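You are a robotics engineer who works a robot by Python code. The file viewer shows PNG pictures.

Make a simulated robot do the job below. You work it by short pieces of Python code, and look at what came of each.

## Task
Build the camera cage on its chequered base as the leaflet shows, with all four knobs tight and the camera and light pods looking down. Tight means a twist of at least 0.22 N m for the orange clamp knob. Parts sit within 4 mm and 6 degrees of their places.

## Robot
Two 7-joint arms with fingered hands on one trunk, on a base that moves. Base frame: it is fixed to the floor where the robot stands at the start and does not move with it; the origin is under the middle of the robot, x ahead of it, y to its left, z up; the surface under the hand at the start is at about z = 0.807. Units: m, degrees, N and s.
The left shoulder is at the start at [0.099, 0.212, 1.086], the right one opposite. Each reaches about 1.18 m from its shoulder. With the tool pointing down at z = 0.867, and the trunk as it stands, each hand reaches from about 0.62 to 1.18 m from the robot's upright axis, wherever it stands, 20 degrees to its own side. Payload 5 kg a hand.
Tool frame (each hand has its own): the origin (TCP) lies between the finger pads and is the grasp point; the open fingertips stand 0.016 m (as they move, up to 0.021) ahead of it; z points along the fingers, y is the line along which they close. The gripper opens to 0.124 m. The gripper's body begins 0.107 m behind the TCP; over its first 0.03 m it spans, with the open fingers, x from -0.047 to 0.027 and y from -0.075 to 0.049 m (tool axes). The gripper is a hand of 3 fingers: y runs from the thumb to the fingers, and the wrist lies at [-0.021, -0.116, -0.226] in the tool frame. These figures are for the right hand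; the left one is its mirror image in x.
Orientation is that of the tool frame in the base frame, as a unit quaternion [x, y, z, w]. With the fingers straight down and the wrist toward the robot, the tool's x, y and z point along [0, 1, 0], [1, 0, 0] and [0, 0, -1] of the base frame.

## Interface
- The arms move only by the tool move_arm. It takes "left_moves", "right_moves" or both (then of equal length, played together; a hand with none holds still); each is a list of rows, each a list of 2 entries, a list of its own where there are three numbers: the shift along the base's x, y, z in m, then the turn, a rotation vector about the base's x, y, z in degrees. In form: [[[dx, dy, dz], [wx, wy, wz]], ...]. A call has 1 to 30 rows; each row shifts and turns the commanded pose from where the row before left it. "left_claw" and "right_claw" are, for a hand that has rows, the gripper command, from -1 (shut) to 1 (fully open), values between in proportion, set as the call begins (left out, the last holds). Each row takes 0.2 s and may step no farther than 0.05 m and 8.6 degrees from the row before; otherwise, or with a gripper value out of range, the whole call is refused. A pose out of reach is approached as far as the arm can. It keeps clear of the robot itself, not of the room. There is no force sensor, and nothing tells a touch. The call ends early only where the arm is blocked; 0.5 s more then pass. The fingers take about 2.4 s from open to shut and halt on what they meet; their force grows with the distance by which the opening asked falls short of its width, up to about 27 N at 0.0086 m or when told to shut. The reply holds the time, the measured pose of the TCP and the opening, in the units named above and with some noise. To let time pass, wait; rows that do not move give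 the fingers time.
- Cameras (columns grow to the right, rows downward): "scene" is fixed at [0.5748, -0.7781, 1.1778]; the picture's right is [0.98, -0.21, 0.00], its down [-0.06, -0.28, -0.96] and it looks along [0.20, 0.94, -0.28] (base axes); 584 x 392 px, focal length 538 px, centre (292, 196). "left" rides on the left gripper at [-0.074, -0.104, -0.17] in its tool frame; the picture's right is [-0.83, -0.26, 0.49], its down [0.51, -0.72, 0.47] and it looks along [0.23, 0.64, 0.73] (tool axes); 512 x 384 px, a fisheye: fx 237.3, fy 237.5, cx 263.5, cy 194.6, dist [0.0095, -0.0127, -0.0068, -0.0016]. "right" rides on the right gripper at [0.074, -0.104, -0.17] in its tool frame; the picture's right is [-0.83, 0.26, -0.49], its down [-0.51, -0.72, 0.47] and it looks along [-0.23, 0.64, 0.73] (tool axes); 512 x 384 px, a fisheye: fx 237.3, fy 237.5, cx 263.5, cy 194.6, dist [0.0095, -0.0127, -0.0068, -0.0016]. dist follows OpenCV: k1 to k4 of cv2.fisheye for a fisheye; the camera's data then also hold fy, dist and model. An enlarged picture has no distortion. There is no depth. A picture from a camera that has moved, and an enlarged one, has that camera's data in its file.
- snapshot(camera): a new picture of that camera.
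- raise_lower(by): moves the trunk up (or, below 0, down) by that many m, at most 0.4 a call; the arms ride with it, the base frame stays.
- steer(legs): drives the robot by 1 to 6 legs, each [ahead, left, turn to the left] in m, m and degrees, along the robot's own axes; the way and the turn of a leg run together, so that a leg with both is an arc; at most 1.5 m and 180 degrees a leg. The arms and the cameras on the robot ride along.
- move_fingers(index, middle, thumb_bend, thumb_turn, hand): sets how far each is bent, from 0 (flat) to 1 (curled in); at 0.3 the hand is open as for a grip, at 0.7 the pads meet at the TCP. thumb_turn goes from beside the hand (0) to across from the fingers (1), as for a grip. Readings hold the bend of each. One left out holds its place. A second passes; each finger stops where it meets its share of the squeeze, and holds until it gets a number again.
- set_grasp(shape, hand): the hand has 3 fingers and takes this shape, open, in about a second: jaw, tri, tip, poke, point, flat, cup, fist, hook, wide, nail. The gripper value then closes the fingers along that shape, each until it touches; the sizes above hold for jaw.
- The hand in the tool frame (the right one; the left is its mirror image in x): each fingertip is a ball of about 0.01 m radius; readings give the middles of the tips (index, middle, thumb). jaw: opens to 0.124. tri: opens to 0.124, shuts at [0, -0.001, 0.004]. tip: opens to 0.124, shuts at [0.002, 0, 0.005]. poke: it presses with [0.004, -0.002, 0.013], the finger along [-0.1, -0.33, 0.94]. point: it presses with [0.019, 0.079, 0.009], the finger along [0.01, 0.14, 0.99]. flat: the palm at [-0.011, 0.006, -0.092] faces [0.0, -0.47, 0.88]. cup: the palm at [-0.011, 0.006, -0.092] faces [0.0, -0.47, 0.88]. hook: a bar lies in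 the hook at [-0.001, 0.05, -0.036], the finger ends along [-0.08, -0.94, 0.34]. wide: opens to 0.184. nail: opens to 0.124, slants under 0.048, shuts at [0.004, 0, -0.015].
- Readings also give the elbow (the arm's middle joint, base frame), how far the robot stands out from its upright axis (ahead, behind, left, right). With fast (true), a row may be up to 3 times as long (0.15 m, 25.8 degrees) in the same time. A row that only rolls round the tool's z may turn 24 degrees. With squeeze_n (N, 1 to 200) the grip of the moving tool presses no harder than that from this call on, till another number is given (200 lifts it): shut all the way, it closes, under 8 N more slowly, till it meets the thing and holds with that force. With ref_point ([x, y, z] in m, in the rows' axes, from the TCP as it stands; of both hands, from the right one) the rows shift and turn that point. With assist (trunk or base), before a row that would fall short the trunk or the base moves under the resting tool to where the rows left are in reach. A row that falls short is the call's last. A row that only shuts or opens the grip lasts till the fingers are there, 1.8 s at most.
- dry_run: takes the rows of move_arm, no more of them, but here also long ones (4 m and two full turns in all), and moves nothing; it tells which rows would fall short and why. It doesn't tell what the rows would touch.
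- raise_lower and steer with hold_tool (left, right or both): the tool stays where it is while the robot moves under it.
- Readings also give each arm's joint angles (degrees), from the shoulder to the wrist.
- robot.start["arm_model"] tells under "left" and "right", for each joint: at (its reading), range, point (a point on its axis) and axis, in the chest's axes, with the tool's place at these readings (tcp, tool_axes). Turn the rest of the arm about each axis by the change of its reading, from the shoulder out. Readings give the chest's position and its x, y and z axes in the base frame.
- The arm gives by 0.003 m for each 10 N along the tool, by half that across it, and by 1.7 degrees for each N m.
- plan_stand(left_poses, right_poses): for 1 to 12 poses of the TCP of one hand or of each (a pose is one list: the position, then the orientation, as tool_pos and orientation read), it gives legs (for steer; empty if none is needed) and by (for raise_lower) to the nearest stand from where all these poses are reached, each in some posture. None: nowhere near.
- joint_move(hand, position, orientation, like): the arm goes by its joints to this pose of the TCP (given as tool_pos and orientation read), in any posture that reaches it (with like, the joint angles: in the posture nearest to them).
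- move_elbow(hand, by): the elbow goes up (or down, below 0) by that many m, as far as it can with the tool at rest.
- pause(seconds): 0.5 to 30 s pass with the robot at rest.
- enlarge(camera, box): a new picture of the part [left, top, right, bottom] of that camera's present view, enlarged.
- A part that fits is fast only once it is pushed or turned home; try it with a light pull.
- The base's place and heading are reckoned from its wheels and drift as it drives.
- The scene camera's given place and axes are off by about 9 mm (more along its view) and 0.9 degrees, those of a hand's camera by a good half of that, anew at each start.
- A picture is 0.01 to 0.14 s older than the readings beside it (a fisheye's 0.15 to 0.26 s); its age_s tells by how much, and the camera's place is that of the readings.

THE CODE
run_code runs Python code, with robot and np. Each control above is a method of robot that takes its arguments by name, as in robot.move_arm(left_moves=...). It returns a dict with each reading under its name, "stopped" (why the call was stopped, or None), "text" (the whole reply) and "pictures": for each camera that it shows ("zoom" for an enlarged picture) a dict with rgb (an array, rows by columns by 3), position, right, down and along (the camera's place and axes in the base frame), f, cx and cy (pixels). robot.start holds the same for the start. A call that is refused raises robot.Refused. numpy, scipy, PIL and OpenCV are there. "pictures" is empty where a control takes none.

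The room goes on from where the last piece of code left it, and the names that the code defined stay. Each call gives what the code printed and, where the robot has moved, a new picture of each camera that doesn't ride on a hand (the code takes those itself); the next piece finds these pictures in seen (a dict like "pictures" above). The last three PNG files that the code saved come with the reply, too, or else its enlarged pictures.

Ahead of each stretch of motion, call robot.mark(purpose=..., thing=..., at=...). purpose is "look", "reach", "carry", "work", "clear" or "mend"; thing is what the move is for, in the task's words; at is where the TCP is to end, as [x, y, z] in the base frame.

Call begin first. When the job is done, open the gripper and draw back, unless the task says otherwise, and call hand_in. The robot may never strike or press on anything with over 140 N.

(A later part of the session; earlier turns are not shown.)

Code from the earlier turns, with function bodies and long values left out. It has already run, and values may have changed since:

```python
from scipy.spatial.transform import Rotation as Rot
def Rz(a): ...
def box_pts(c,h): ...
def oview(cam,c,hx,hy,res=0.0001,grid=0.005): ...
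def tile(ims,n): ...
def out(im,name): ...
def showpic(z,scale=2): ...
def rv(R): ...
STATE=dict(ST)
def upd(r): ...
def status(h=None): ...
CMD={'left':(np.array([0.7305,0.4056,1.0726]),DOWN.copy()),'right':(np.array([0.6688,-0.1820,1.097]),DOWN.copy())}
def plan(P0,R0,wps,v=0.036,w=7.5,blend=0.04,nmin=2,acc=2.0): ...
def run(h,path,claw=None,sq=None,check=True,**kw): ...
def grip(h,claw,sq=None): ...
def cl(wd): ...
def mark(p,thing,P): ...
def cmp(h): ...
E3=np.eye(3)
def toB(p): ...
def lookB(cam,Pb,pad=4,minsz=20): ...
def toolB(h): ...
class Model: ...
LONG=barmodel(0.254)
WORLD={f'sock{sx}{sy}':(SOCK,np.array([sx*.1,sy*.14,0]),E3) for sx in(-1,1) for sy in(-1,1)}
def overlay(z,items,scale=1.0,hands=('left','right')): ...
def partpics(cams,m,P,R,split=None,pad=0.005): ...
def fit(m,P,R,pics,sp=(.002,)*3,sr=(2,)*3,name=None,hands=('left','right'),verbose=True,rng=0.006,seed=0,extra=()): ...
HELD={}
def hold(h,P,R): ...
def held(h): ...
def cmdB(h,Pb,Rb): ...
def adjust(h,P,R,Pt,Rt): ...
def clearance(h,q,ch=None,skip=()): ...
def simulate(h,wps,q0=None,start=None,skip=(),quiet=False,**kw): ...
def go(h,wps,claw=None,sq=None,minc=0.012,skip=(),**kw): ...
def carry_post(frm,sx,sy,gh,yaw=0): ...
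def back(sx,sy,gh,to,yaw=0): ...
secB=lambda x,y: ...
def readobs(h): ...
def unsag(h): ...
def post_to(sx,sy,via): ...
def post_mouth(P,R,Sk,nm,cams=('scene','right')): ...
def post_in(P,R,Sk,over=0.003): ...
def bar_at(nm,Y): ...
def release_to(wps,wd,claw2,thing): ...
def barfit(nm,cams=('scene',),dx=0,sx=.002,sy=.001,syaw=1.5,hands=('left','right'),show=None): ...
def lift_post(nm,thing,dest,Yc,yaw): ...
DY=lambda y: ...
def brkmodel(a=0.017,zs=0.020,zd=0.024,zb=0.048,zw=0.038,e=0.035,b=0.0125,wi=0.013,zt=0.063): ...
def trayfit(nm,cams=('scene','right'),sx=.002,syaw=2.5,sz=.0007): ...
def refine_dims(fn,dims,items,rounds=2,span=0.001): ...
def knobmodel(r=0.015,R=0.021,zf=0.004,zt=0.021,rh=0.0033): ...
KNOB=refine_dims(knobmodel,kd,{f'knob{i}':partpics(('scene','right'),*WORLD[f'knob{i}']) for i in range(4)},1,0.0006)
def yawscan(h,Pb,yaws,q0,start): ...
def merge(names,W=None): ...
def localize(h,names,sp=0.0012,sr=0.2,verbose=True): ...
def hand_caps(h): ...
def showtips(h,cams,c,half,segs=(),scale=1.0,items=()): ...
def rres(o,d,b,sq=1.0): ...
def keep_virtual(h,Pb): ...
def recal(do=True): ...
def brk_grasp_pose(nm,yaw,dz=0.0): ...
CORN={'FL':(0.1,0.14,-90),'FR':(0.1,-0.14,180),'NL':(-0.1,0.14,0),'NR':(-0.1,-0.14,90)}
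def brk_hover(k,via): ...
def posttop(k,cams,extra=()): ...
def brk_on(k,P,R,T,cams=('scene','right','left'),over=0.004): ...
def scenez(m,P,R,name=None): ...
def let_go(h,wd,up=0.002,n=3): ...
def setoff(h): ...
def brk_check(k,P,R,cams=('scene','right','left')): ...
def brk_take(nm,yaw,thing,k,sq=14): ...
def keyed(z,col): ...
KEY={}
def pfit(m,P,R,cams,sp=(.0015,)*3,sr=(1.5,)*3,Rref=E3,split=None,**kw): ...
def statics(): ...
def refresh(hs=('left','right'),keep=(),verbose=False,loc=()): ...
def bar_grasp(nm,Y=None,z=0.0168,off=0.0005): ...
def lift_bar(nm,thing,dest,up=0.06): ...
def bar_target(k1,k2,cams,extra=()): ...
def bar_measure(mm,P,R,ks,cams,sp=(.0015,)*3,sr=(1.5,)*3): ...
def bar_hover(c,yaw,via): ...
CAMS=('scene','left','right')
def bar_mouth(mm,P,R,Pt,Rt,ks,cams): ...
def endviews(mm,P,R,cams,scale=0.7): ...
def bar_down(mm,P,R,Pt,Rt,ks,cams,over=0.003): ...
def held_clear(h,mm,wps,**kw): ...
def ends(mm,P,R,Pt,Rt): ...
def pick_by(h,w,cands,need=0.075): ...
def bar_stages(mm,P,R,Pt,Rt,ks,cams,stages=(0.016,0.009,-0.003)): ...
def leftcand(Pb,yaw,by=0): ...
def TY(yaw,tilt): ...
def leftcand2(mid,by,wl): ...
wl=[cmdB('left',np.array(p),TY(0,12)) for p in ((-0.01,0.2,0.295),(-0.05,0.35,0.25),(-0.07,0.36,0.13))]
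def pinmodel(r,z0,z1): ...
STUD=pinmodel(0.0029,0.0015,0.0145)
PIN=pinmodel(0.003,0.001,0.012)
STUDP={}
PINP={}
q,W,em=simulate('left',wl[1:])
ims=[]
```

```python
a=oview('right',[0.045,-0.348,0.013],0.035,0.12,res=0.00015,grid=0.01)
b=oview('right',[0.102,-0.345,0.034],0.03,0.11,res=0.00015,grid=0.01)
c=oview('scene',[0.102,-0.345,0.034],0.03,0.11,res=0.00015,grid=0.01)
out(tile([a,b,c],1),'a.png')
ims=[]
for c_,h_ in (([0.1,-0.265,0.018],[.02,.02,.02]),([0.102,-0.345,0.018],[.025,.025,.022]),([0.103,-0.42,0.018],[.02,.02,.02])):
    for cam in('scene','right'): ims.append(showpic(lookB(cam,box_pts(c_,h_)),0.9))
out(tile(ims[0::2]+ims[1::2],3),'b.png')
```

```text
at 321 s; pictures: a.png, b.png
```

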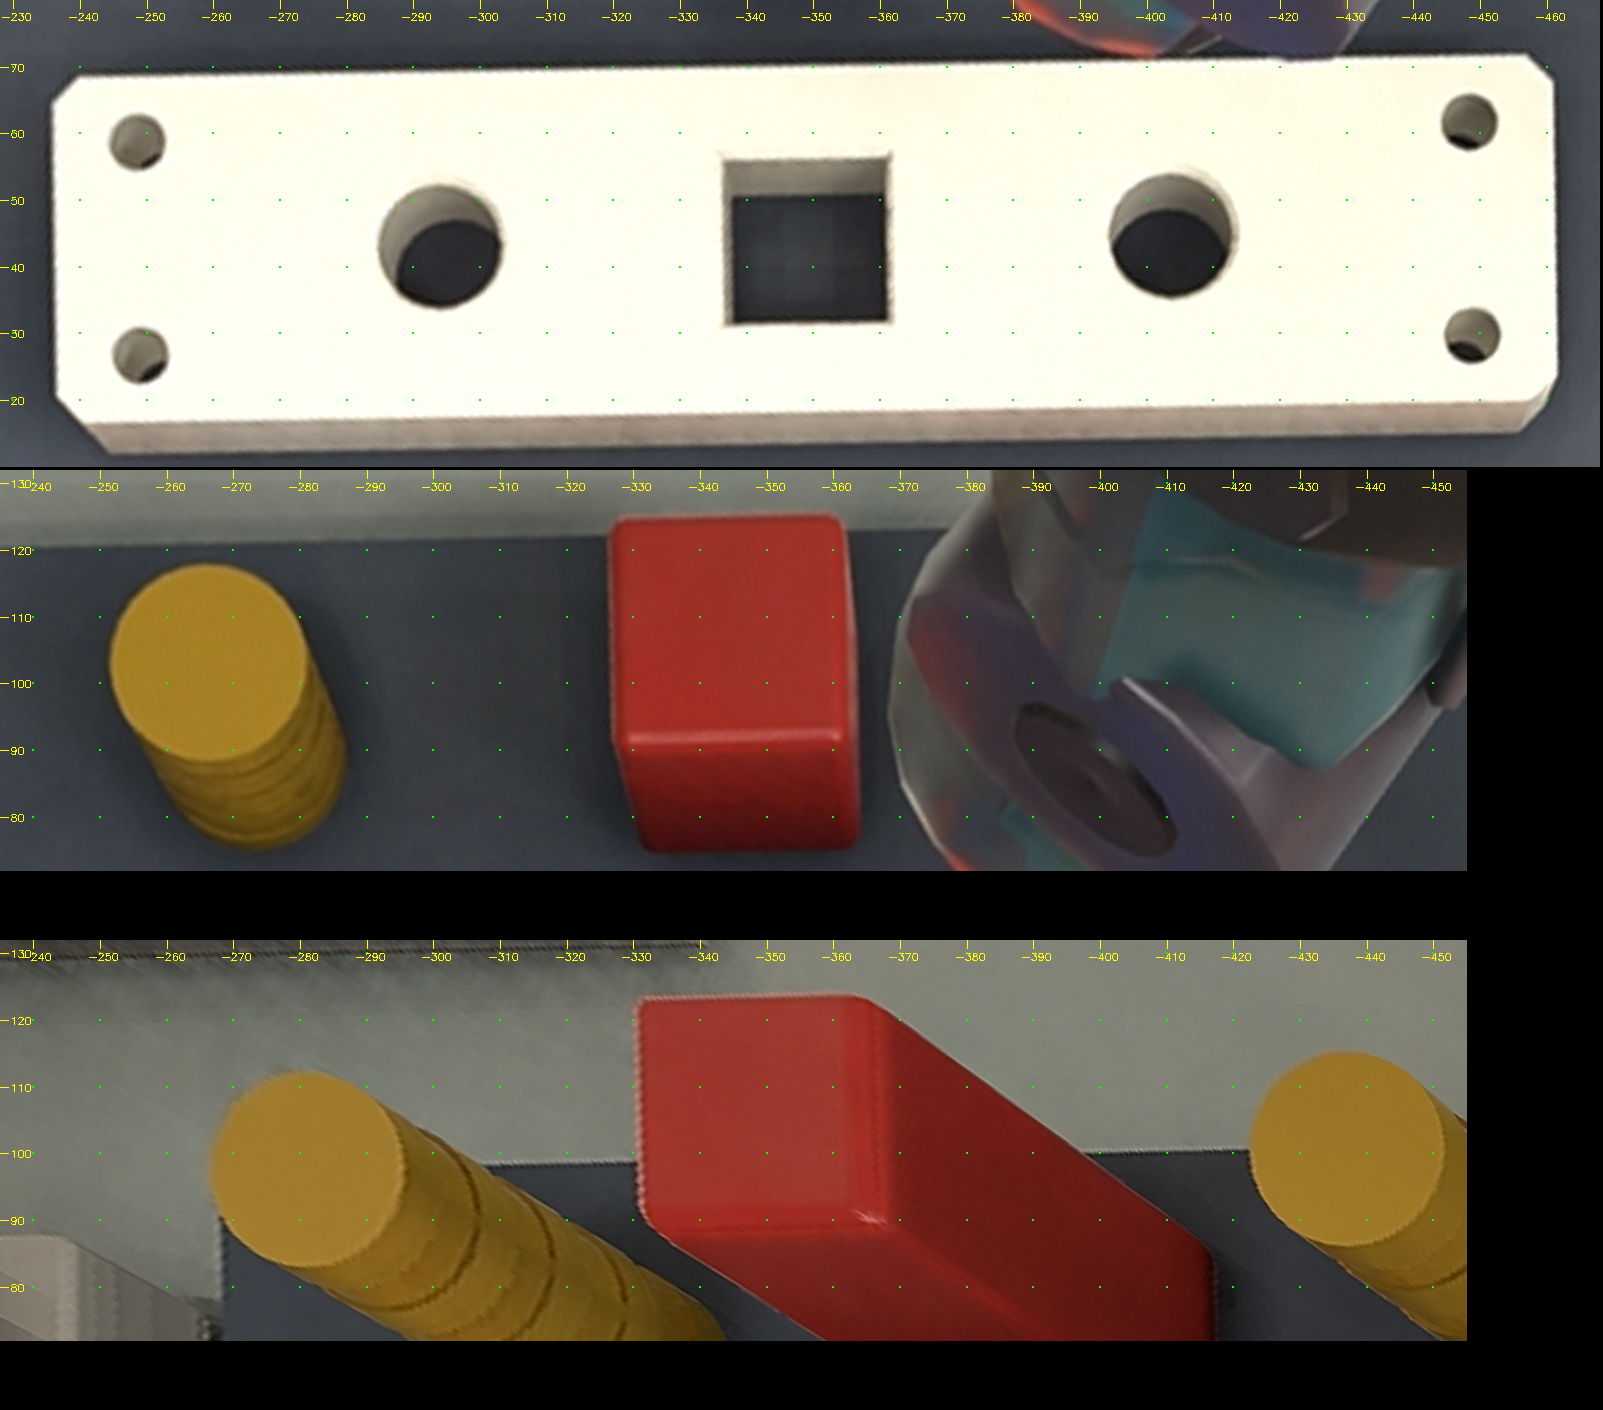

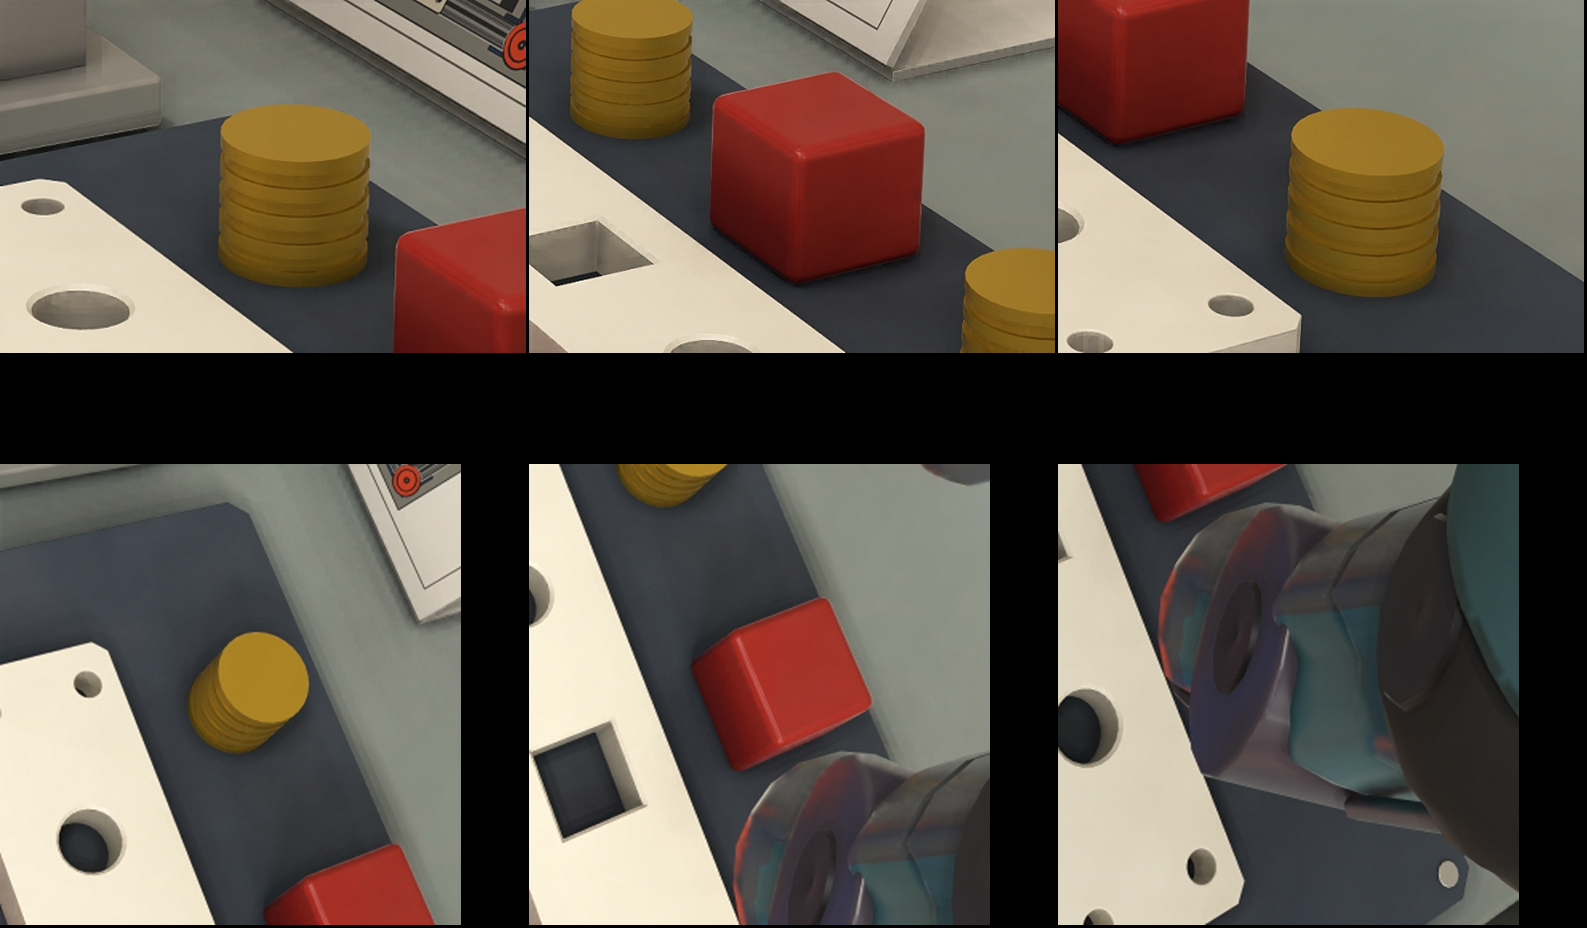

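```python
def bridge_model(hx=0.026,hy=0.113,H=0.014,ch_=0.004,rp=0.0042,rr=0.0092,sq=0.0124):
    m=Model(); pts=[(hx,-hy+ch_),(hx,hy-ch_),(hx-ch_,hy),(-hx+ch_,hy),(-hx,hy-ch_),(-hx,-hy+ch_),(-hx+ch_,-hy),(hx-ch_,-hy)]
    ns=[]
    for a,b in zip(pts,pts[1:]+pts[:1]):
        d=np.r_[np.subtract(b,a),0]; ns.append(np.array([d[1],-d[0],0])/np.linalg.norm(d))
    for i,(a,b) in enumerate(zip(pts,pts[1:]+pts[:1])):
        m.edge(np.r_[a,H],np.r_[b,H],ns[i],E3[2],0,0.003,1); m.edge(np.r_[a,0],np.r_[b,0],ns[i],-E3[2],0,0.003,1)
        m.edge(np.r_[b,0],np.r_[b,H],ns[i],ns[(i+1)%8],0,0.002,0.7)
    for sx in(-1,1):
        for sy in(-1,1): m.circle((sx*0.016,sy*0.1,H),rp,1,hole=True,n=16)
        m.circle((0,sx*0.055,H),rr,1,hole=True,n=24,w=0.6)
        m.edge(np.array([sx*sq,-sq,H]),np.array([sx*sq,sq,H]),E3[2],E3[2],0,0.003,0.6); m.edge(np.array([-sq,sx*sq,H]),np.array([sq,sx*sq,H]),E3[2],E3[2],0,0.003,0.6)
    m.boxes.append((np.array([0,0,H/2]),np.array([hx-0.0004,hy-ch_,H/2-0.0003]))); m.boxes.append((np.array([0,0,H/2]),np.array([hx-ch_,hy-0.0004,H/2-0.0003])))
    return m.done()
def cube_model(h=0.018,H=0.032,r=0.002):
    m=Model(); m.box((0,0,H/2),(h,h,H/2),r=r,step=0.002); return m.done()
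def pod_model(r=0.015,H=0.026):
    m=Model(); m.cyl((0,0),r,0,H,step=0.0015); m.circle((0,0,H),r,1,n=40); m.circle((0,0,0),r,-1,n=40); return m.done()
BRIDGE=bridge_model(); CUBE=cube_model(); POD=pod_model()
WORLD['bridge']=(BRIDGE,np.array([0.0443,-0.349,-0.0006]),Rz(0.9)); WORLD['cube']=(CUBE,np.array([0.109,-0.346,-0.0006]),Rz(0.9))
WORLD['pod0']=(POD,np.array([0.107,-0.265,-0.0006]),E3); WORLD['pod1']=(POD,np.array([0.109,-0.424,-0.0006]),E3)
ims=[]
for nm in('bridge','cube','pod0','pod1'): ims+=trayfit(nm,sz=.0003)
it={nm:partpics(('scene','right'),*WORLD[nm],split=3 if nm=='bridge' else None) for nm in('bridge','cube','pod0','pod1')}
db=dict(hx=0.026,hy=0.113,H=0.014,rp=0.0042,rr=0.0092,sq=0.0124); BRIDGE=refine_dims(bridge_model,db,{'bridge':it['bridge']})
dc=dict(h=0.018,H=0.032); CUBE=refine_dims(cube_model,dc,{'cube':it['cube']},span=0.002)
dp=dict(r=0.015,H=0.026); POD=refine_dims(pod_model,dp,{k:it[k] for k in('pod0','pod1')},span=0.002)
print({k:(np.round(WORLD[k][1]*1000,1),round(float(np.degrees(rv(WORLD[k][2]))[2]),2)) for k in it})
out(tile([overlay(z,[WORLD[k]],0.7) for k in it for z in it[k]],4),'a.png')
```

```text
fit bridge P [  44.5 -348.8   -1.3] dP [ 0.2  0.2 -0.7] dR [-0.04 -0.01 -0.08] sd [0.08 0.09 0.09] [0.04 0.09 0.05] n [455, 414] inl 0.84 score 0.331
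  yaw 0.82
fit cube P [ 109.6 -344.    -0.4] dP [0.6 2.  0.2] dR [ 0.   -0.    0.31] sd [0.14 0.14 0.13] [0.1  0.1  0.41] n [92, 67] inl 0.76 score 0.267
  yaw 1.21
fit pod0 P [ 108.  -263.9   -0.4] dP [1.  1.1 0.2] dR [-0.01  0.   -0.07] sd [0.12 0.12 0.12] [0.1  0.1  2.45] n [94, 93] inl 0.87 score 0.303
  yaw -0.07
fit pod1 P [ 111.2 -423.7   -0.5] dP [2.2 0.3 0.1] dR [-0.01  0.   -0.05] sd [0.38 0.48 0.28] [0.1  0.1  2.49] n [93] inl 0.82 score 0.328
  yaw -0.05
{'hx': 26.0, 'hy': 112.75, 'H': 13.5, 'rp': 4.2, 'rr': 9.2, 'sq': 12.15} 0.877
{'hx': 26.0, 'hy': 112.75, 'H': 13.25, 'rp': 4.07, 'rr': 9.2, 'sq': 12.15} 0.882
{'h': 18.0, 'H': 32.5} 0.816
{'h': 17.75, 'H': 32.5} 0.842
{'r': 15.0, 'H': 26.0} 0.678
{'r': 15.0, 'H': 26.0} 0.678
{'bridge': (array([  44.5, -348.6,   -0.8]), 0.87), 'cube': (array([ 109.5, -343.7,   -0.5]), 1.35), 'pod0': (array([ 107.8, -263.9,   -0.3]), -0.08), 'pod1': (array([ 111.2, -423.7,   -0.5]), -0.05)}
at 321 s; pictures: a.png
```

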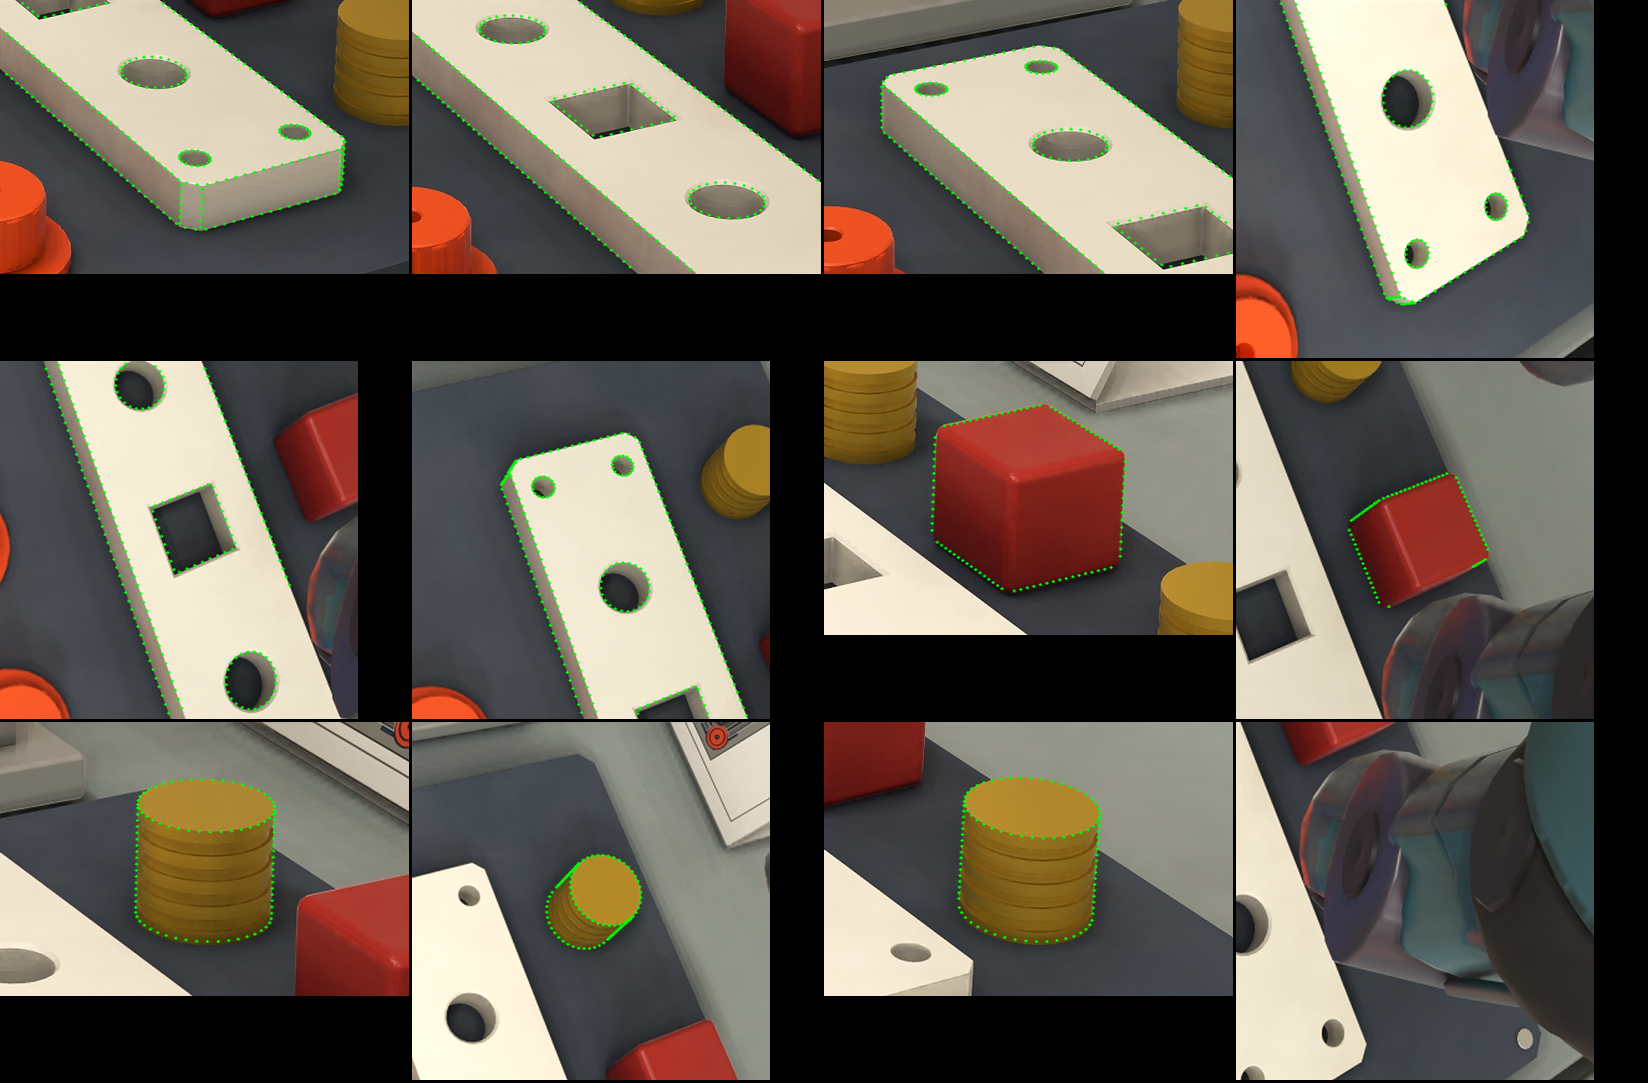

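```python
KEY[id(CUBE)]='red'; KEY[id(POD)]='gold'
def knob_grasp(nm,yaw,dz=0.0,c=np.array([-0.002,0,0.0195])):
    Rt=DY(yaw); return cmdB('right',WORLD[nm][1]+[0,0,dz]-Rt@c,Rt)
mark('reach','orange knob',knob_grasp('knob0',30)[0])
upd(robot.set_grasp(shape='tri',hand='right')); print(STATE['right_fingertips'],STATE['right_bend'])
go('right',[knob_grasp('knob0',35,0.12),knob_grasp('knob0',30,0.035)],claw=cl(0.046),sq=200,skip=('knob0',))
refresh(['right'],loc=('right',)); cmp('right'); print(STATE['right_fingertips'],STATE['right_bend'],STATE['right_grip_width'])
nm='knob0'; P,R,pics=pfit(KNOB,WORLD[nm][1],E3,('scene','right'),sp=(.001,.001,.0004),sr=(.05,.05,.05),name=nm)
out(tile(showtips('right',('scene','right'),WORLD[nm][1]+[0,0,0.035],[.045,.045,.04],scale=1.3),2),'a.png')
```

```text
[[0.0107, 0.0703, 0.0041], [-0.012, 0.0646, 0.0058], [-0.0001, -0.0716, 0.0021]] [0.31, 0.35, 0.34, 0.98]
 sim 10 rows q [ 95  40 -96 104  52 -45  37] err 0.0000 margin 37 elbow [-0.4  -0.66  0.39] [('barR', (0.051, 'hand')), ('brkNR', (0.053, 'hand')), ('postNR', (0.069, 'hand'))]
right t 325.0 tcpB [ -44.9 -242.3   55.3] read-cmd [-0.2  1.   1.4] [ 0.14 -0.26  0.21] w 0.047 elbowB [-0.4  -0.65  0.39] q [ 95  40 -96 104  52 -45  37]
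right true tcpB [ -46.1 -241.7   54.7] true-cmd [-1.3  1.6  0.8] [ 0.17 -0.12  0.13]
[[0.0123, 0.0324, 0.0047], [-0.0117, 0.0326, 0.0058], [0.0001, -0.0338, 0.0048]] [0.55, 0.55, 0.55, 1.0] 0.047
fit knob0 P [ -43.7 -244.6   -0.7] dP [ 0.1  0.  -0.1] dR [ 0.01 -0.    0.  ] sd [0.08 0.09 0.09] [0.05 0.05 0.05] n [129, 91] inl 0.87 score 0.403
  rot err [ 0.01 -0.    0.  ]
tips [[-24.2, -214.8, 50.2], [-12.0, -235.4, 49.1], [-75.3, -258.5, 49.7]]
at 326 s; pictures: scene, a.png
```

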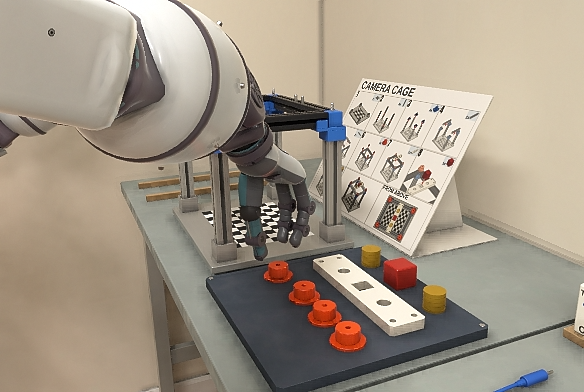

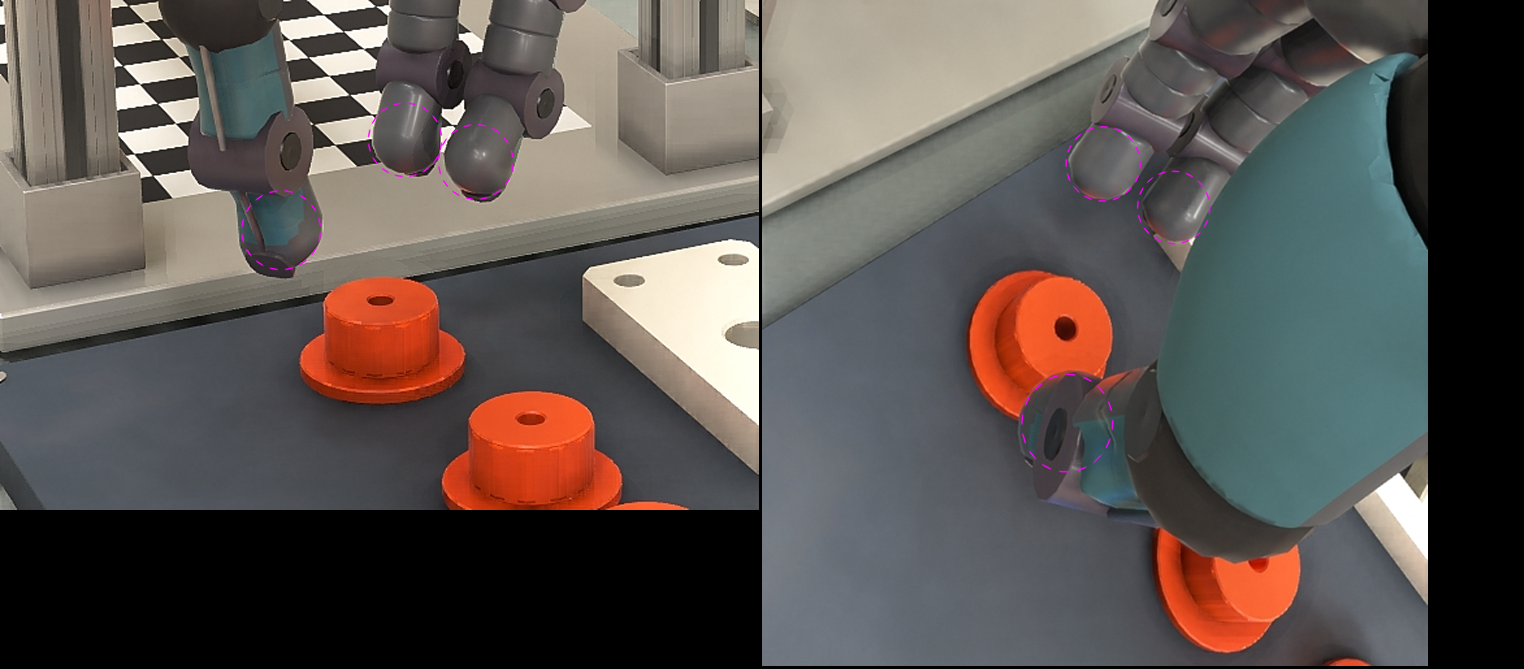

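```python
KC=np.array([0.0002,0.0011,0.020])
def knob_grasp(nm,yaw,dz=0.0):
    Rt=DY(yaw); return cmdB('right',WORLD[nm][1]+[0,0,dz]-Rt@KC,Rt)
g=knob_grasp('knob0',30); mark('reach','orange knob',g[0])
go('right',[knob_grasp('knob0',30,0.02),g],skip=('knob0',),v=0.02)
grip('right',-1,sq=200); print(STATE['right_fingertips'],STATE['right_bend'])
refresh(['right'],loc=('right',)); cmp('right')
P,R,pics=pfit(KNOB,WORLD['knob0'][1],E3,('scene','right'),sp=(.001,.001,.001),sr=(1.5,1.5,.05),name='knob0')
hold('right',P,R); print(HELD['right'][0])
out(tile([overlay(z,[(KNOB,P,R)],1.2) for z in pics],2),'a.png')
```

```text
sim 4 rows q [ 92  39 -97 101  50 -43  37] err 0.0000 margin 41 elbow [-0.4  -0.65  0.37] [('brkNR', (0.059, 'hand')), ('barR', (0.067, 'hand')), ('postNR', (0.071, 'hand'))]
right t 326.8 tcpB [ -42.1 -247.3   20. ] read-cmd [ 1.3 -0.3  1.4] [-0.18 -0.01  0.28] w 0.047 elbowB [-0.4  -0.65  0.37] q [ 92  40 -96 101  51 -44  36]
right t 328.3 tcpB [ -42.3 -247.1   20.2] read-cmd [ 1.  -0.2  1.6] [-0.18 -0.01  0.28] w 0.0223 elbowB [-0.4  -0.65  0.37] q [ 92  40 -96 101  50 -44  36]
[[0.0115, 0.0203, 0.0045], [-0.0119, 0.0199, 0.0048], [-0.0001, -0.0254, 0.004]] [0.63, 0.63, 0.62, 1.0]
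right true tcpB [ -44.2 -246.2   20.1] true-cmd [-0.8  0.7  1.5] [-0.17 -0.14  0.19]
fit knob0 P [ -44.  -244.4   -0. ] dP [-0.1  0.2  0.6] dR [-0.81 -0.04  0.  ] sd [0.19 0.15 0.14] [0.5  0.63 0.05] n [60, 63] inl 0.82 score 0.342
  rot err [-0.81 -0.04  0.  ]
[0.0016 0.0012 0.0201]
at 329 s; pictures: scene, a.png
```

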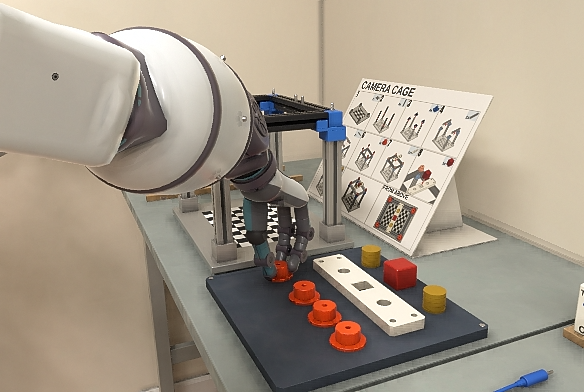

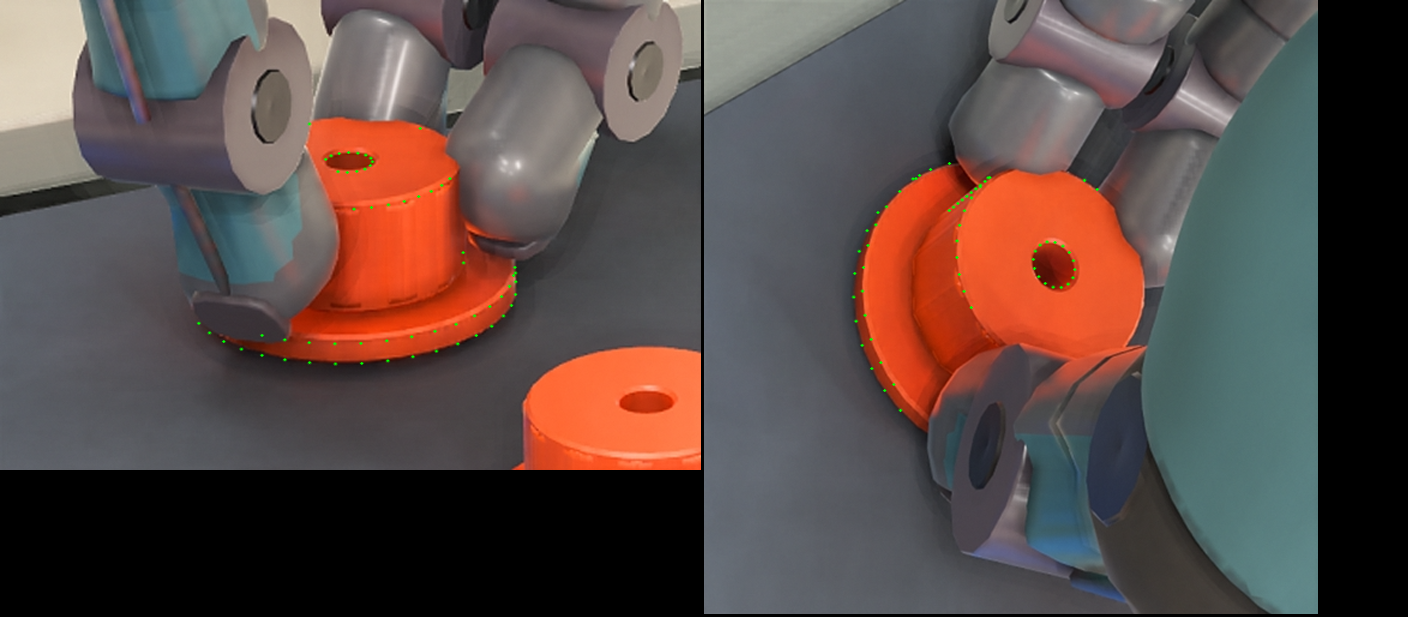

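```python
def knob_cmd(Pk,yaw):
    """command that puts the held knob's bottom centre at Pk, upright, with the hand at this yaw"""
    Pt,Rt=toolB('right'); y0=hand_yaw(); Rk=Rt@HELD['right'][1]; ax=Rk[:,2]
    fixr=Rot.from_rotvec(np.cross(ax,[0,0,1])).as_matrix(); Rn=Rz(yaw-y0)@fixr@Rt
    return cmdB('right',np.array(Pk)-Rn@HELD['right'][0],Rn)
def hand_yaw(R=None):
    Rt=toolB('right')[1] if R is None else R; y=np.degrees(np.arctan2(Rt[1,1],Rt[0,1])); return (y+120)%360-120
hold('right',P,E3)
m_,P0,_=WORLD.pop('knob0'); S=STUDP['NR'].copy(); S[2]=0.2434
w=[knob_cmd(P0+[0,-0.002,0.04],30),knob_cmd([-0.05,-0.245,0.2],70),knob_cmd([-0.07,-0.2,0.275],110),knob_cmd(S+[0,0,0.03],150),knob_cmd(S+[0,0,0.008],150)]
mark('carry','orange knob',knob_cmd(S-[0,0,0.0134],150)[0])
assert held_clear('right',KNOB,w[:-1])>0.012
go('right',w)
refresh(['right'],loc=('right',)); cmp('right'); print(STATE['right_fingertips'])
P,R=held('right'); print(np.round(P*1000,1))
P,R,pics=pfit(KNOB,P,E3,('scene','right'),sp=(.0015,)*3,sr=(1.5,1.5,.05))
out(tile([overlay(z,[(KNOB,P,R)],1.2) for z in pics],2),'a.png')
```

```text
held clear (np.float64(0.0329), 'brkNR', array([-0.09, -0.15,  0.29]))
 sim 20 rows q [108  18 -86  81 124 -96 -95] err 0.0000 margin 18 elbow [-0.28 -0.51  0.48] [('brkNR', (0.051, 'hand')), ('barR', (0.051, 'hand')), ('postNR', (0.07, 'hand'))]
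right t 333.3 tcpB [ -96.7 -139.4  271.8] read-cmd [0.5 0.7 1.8] [ 0.1  -0.03  0.09] w 0.0203 elbowB [-0.28 -0.51  0.46] q [106  18 -83  81 122 -98 -94]
right true tcpB [ -97.9 -138.2  272.4] true-cmd [-0.7  1.9  2.4] [0.09 0.13 0.04]
[[0.0116, 0.0203, 0.0046], [-0.0112, 0.0171, 0.0043], [0.0005, -0.021, 0.0023]]
[ -99.8 -138.8  252.3]
fit None P [-100.1 -138.5  251.1] dP [-0.4  0.3 -1.2] dR [ 1.01 -0.79 -0.  ] sd [0.13 0.15 0.1 ] [0.42 0.39 0.05] n [87, 57] inl 0.74 score 0.312
  rot err [ 1.01 -0.79 -0.  ]
at 334 s; pictures: scene, a.png
```

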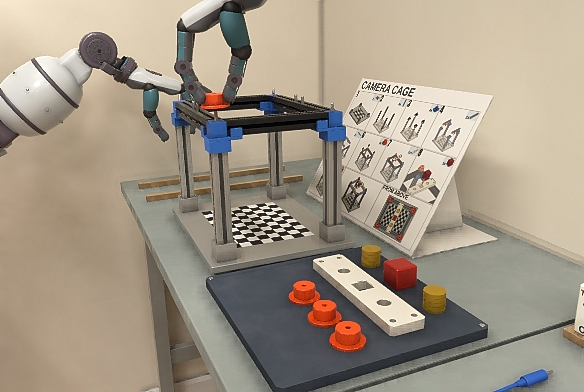

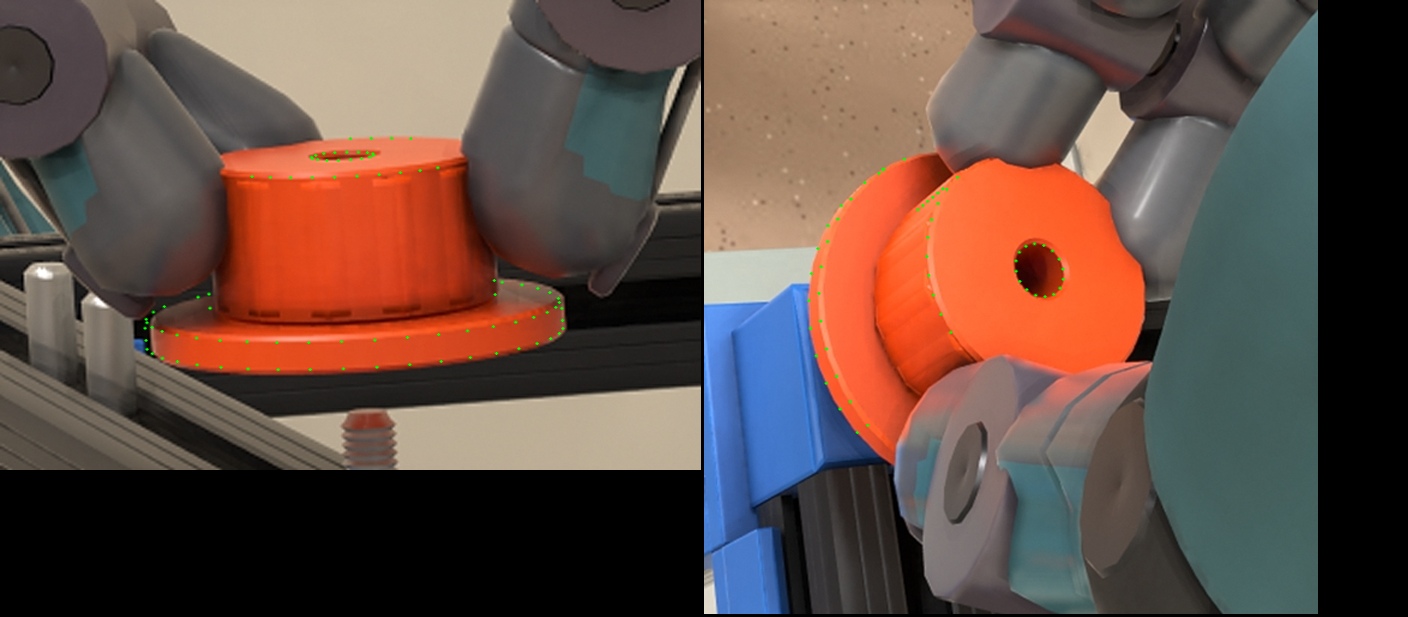

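```python
def knob_meas(P,R,k,sp=(.001,.001,.0015),sr=(1.2,1.2,.05),show=None,cams=('scene','right')):
    refresh(['right'],loc=('right',))
    P,R,pics=pfit(KNOB,P,R,cams,sp=sp,sr=sr); S=STUDP[k]
    print('  off stud',np.round((P-S)[:2]*1000,1),'z %.1f'%(P[2]*1000),'tips',STATE['right_fingertips'])
    if show: out(tile([overlay(z,[(KNOB,P,R)],1.2) for z in pics],2),show)
    return P,R
def upright(R): return Rot.from_rotvec(np.cross(R[:,2],[0,0,1])).as_matrix()@R
tg=S+[0,0,0.002]
go('right',[adjust('right',P,R,tg,upright(R))],v=0.004,w=1.5)
P,R=knob_meas(tg,E3,'NR',show='a.png')
```

```text
sim 3 rows q [106  18 -84  80 122 -98 -93] err 0.0000 margin 17 elbow [-0.28 -0.5   0.46] [('brkNR', (0.086, 'hand')), ('barN', (0.1, 'hand')), ('barR', (0.102, 'hand'))]
right t 334.7 tcpB [ -95.9 -141.7  264.6] read-cmd [ 0.8 -0.5  0.4] [ 0.06  0.08 -0.07] w 0.0203 elbowB [-0.28 -0.5   0.46] q [106  18 -84  80 122 -99 -93]
fit None P [-100.6 -141.7  244.8] dP [-0.7 -1.7 -0.6] dR [ 0.21 -0.07  0.  ] sd [0.14 0.14 0.12] [0.42 0.4  0.05] n [67, 58] inl 0.73 score 0.300
  rot err [ 0.21 -0.07  0.  ]
  off stud [-0.7 -1.7] z 244.8 tips [[0.0116, 0.0203, 0.0046], [-0.0112, 0.0171, 0.0043], [0.0005, -0.021, 0.0023]]
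at 335 s; pictures: scene, a.png
```

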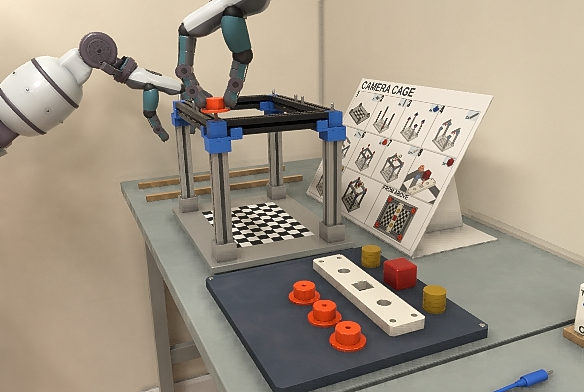

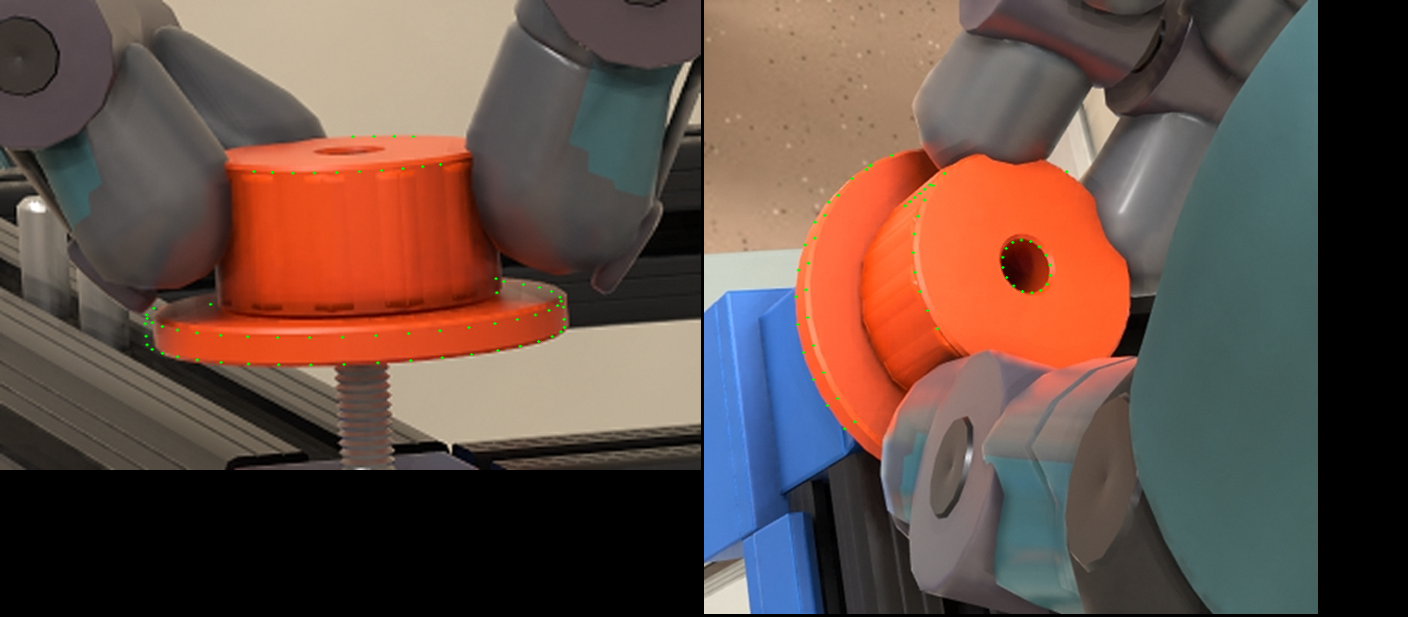

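```python
e=P-S
tg=np.r_[S[:2]+0.25*e[:2],0.2442]
run('right',plan(*CMD['right'],[adjust('right',P,R,tg,R)],v=0.002))
P,R=knob_meas(np.r_[S[:2],0.2442],E3,'NR')
e=P-S
if np.linalg.norm(e[:2])<0.001:
    for z in (0.2405,):
        tg=np.r_[S[:2]+0.4*e[:2],z]
        run('right',plan(*CMD['right'],[adjust('right',P,R,tg,R)],v=0.002))
        P,R=knob_meas(np.r_[S[:2],z],E3,'NR',sp=(.001,.001,.002),show='a.png'); e=P-S
```

```text
right t 335.8 tcpB [ -96.4 -140.6  265.4] read-cmd [-0.3 -0.6  1.7] [ 0.06  0.08 -0.07] w 0.0203 elbowB [-0.28 -0.5   0.46] q [106  18 -84  80 122 -99 -93]
fit None P [ -99.  -140.7  244.7] dP [ 0.8 -0.6  0.5] dR [0.02 0.17 0.  ] sd [0.14 0.14 0.12] [0.41 0.38 0.05] n [71, 56] inl 0.70 score 0.322
  rot err [0.02 0.17 0.  ]
  off stud [ 0.8 -0.6] z 244.7 tips [[0.0116, 0.0203, 0.0046], [-0.0112, 0.0171, 0.0043], [0.0005, -0.021, 0.0023]]
at 336 s; pictures: scene, 2069_zoom.png, 2070_zoom.png, 2071_zoom.png
```

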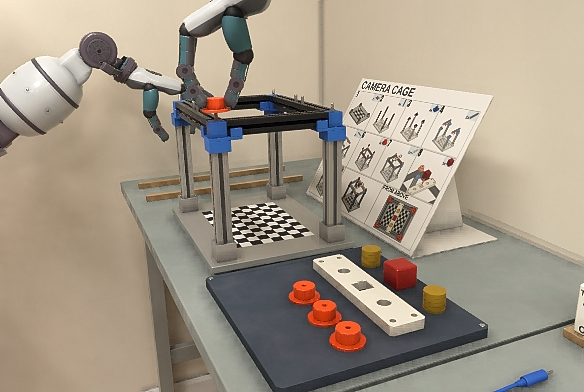

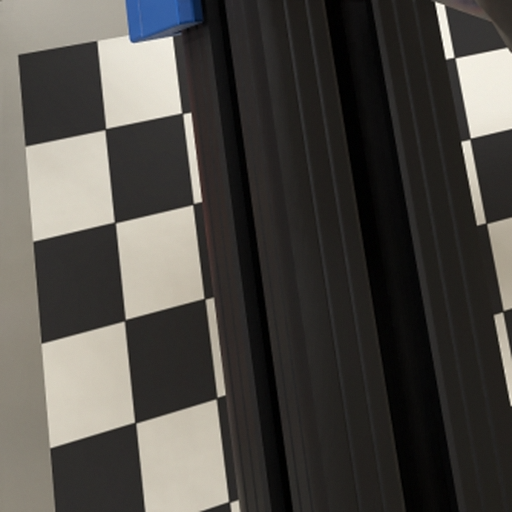

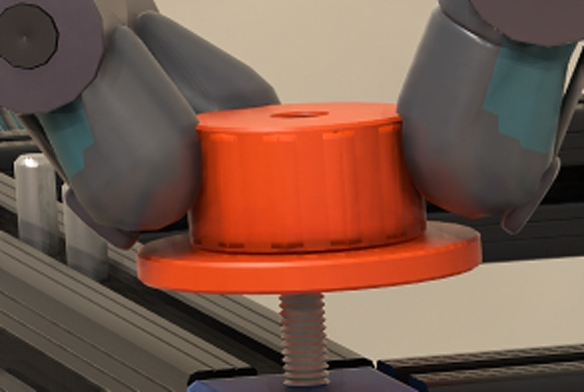

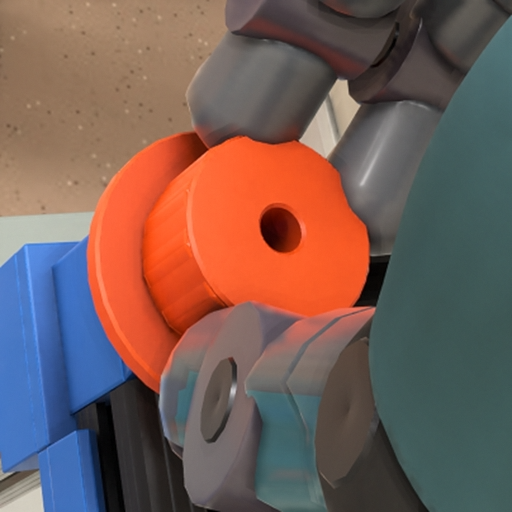

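```python
for z in (0.2405,0.2365):
    tg=np.r_[S[:2]+0.65*e[:2],z]
    run('right',plan(*CMD['right'],[adjust('right',P,R,tg,R)],v=0.002))
    P,R=knob_meas(np.r_[S[:2],z+0.001],E3,'NR',sp=(.001,.001,.002),show='a.png'); e=P-S
    if P[2]>z+0.0015: print('stopped on the stud'); break
```

```text
right t 337.3 tcpB [ -96.8 -138.4  259.9] read-cmd [-0.4  1.3  0.4] [ 0.06  0.08 -0.07] w 0.0204 elbowB [-0.28 -0.5   0.46] q [106  17 -84  80 122 -99 -93]
fit None P [ -99.4 -139.8  240.3] dP [ 0.5  0.3 -1.2] dR [ 0.04 -0.45  0.  ] sd [0.16 0.15 0.1 ] [0.42 0.43 0.05] n [81, 57] inl 0.77 score 0.312
  rot err [ 0.04 -0.45  0.  ]
  off stud [0.5 0.3] z 240.3 tips [[0.0116, 0.0203, 0.0046], [-0.0112, 0.0171, 0.0043], [0.0005, -0.021, 0.0023]]
right t 338.9 tcpB [ -96.7 -139.5  256.7] read-cmd [-0.2  0.3  1. ] [ 0.06  0.08 -0.07] w 0.0204 elbowB [-0.29 -0.5   0.46] q [105  17 -84  80 122 -98 -93]
fit None P [ -99.4 -140.   236.1] dP [ 0.5  0.  -1.4] dR [ 0.32 -0.54  0.  ] sd [0.16 0.15 0.1 ] [0.43 0.44 0.05] n [78, 57] inl 0.73 score 0.304
  rot err [ 0.32 -0.54  0.  ]
  off stud [0.5 0. ] z 236.1 tips [[0.0116, 0.0203, 0.0046], [-0.0112, 0.0171, 0.0043], [0.0005, -0.021, 0.0023]]
at 339 s; pictures: scene, a.png
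```

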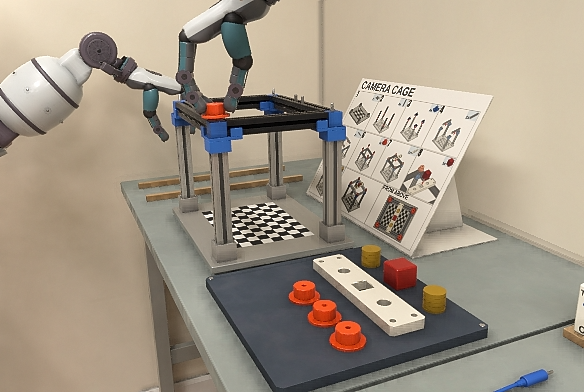

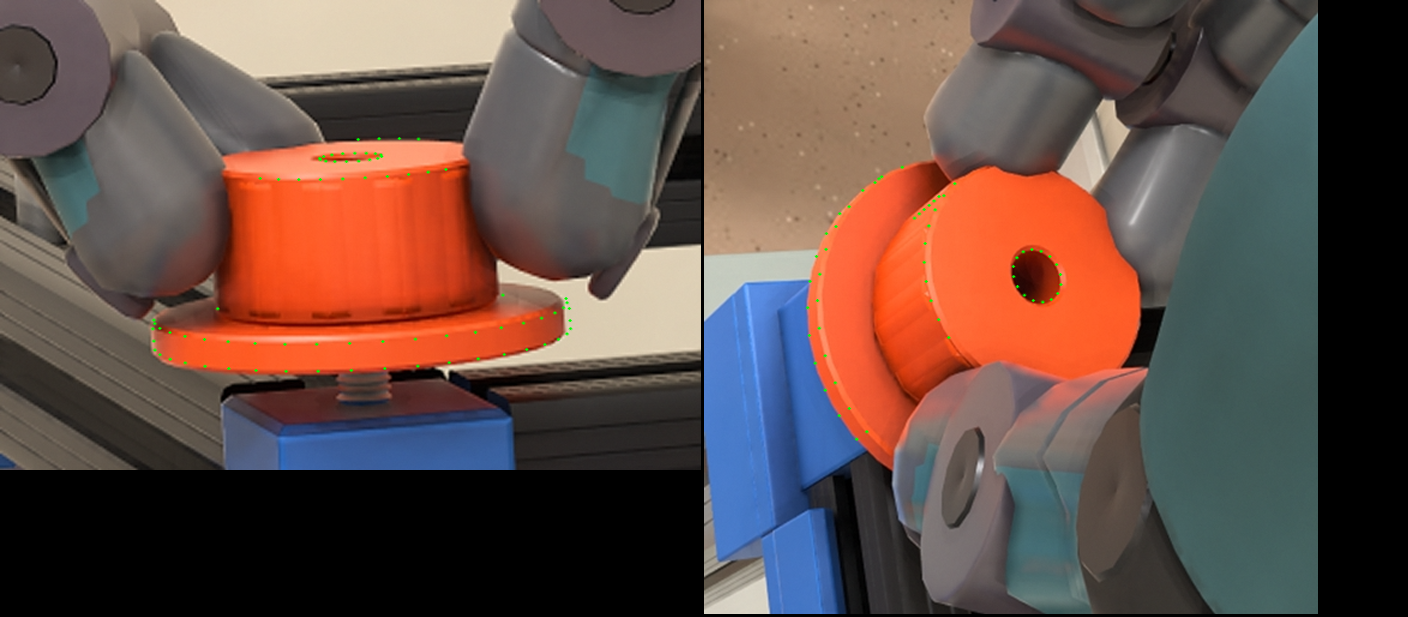

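```python
for z in (0.233,0.2305):
    tg=np.r_[S[:2]+0.65*e[:2],z]
    run('right',plan(*CMD['right'],[adjust('right',P,R,tg,R)],v=0.002))
    P,R=knob_meas(np.r_[S[:2],z+0.001],E3,'NR',sp=(.001,.001,.002),show='a.png'); e=P-S
    if P[2]>z+0.0012: print('stopped on the stud'); break
```

```text
right t 340.5 tcpB [ -98.4 -139.4  255.5] read-cmd [-1.6  0.4  2.9] [ 0.06  0.08 -0.07] w 0.0204 elbowB [-0.28 -0.5   0.46] q [106  18 -85  80 122 -98 -94]
fit None P [-100.  -139.9  234.9] dP [-0.2  0.2  0.9] dR [ 0.78 -0.    0.  ] sd [0.15 0.15 0.09] [0.41 0.42 0.05] n [77, 58] inl 0.80 score 0.327
  rot err [ 0.78 -0.    0.  ]
  off stud [-0.2  0.2] z 234.9 tips [[0.0116, 0.0203, 0.0046], [-0.0129, 0.017, 0.0043], [-0.0002, -0.0212, 0.0029]]
stopped on the stud
at 341 s; pictures: scene, a.png
```

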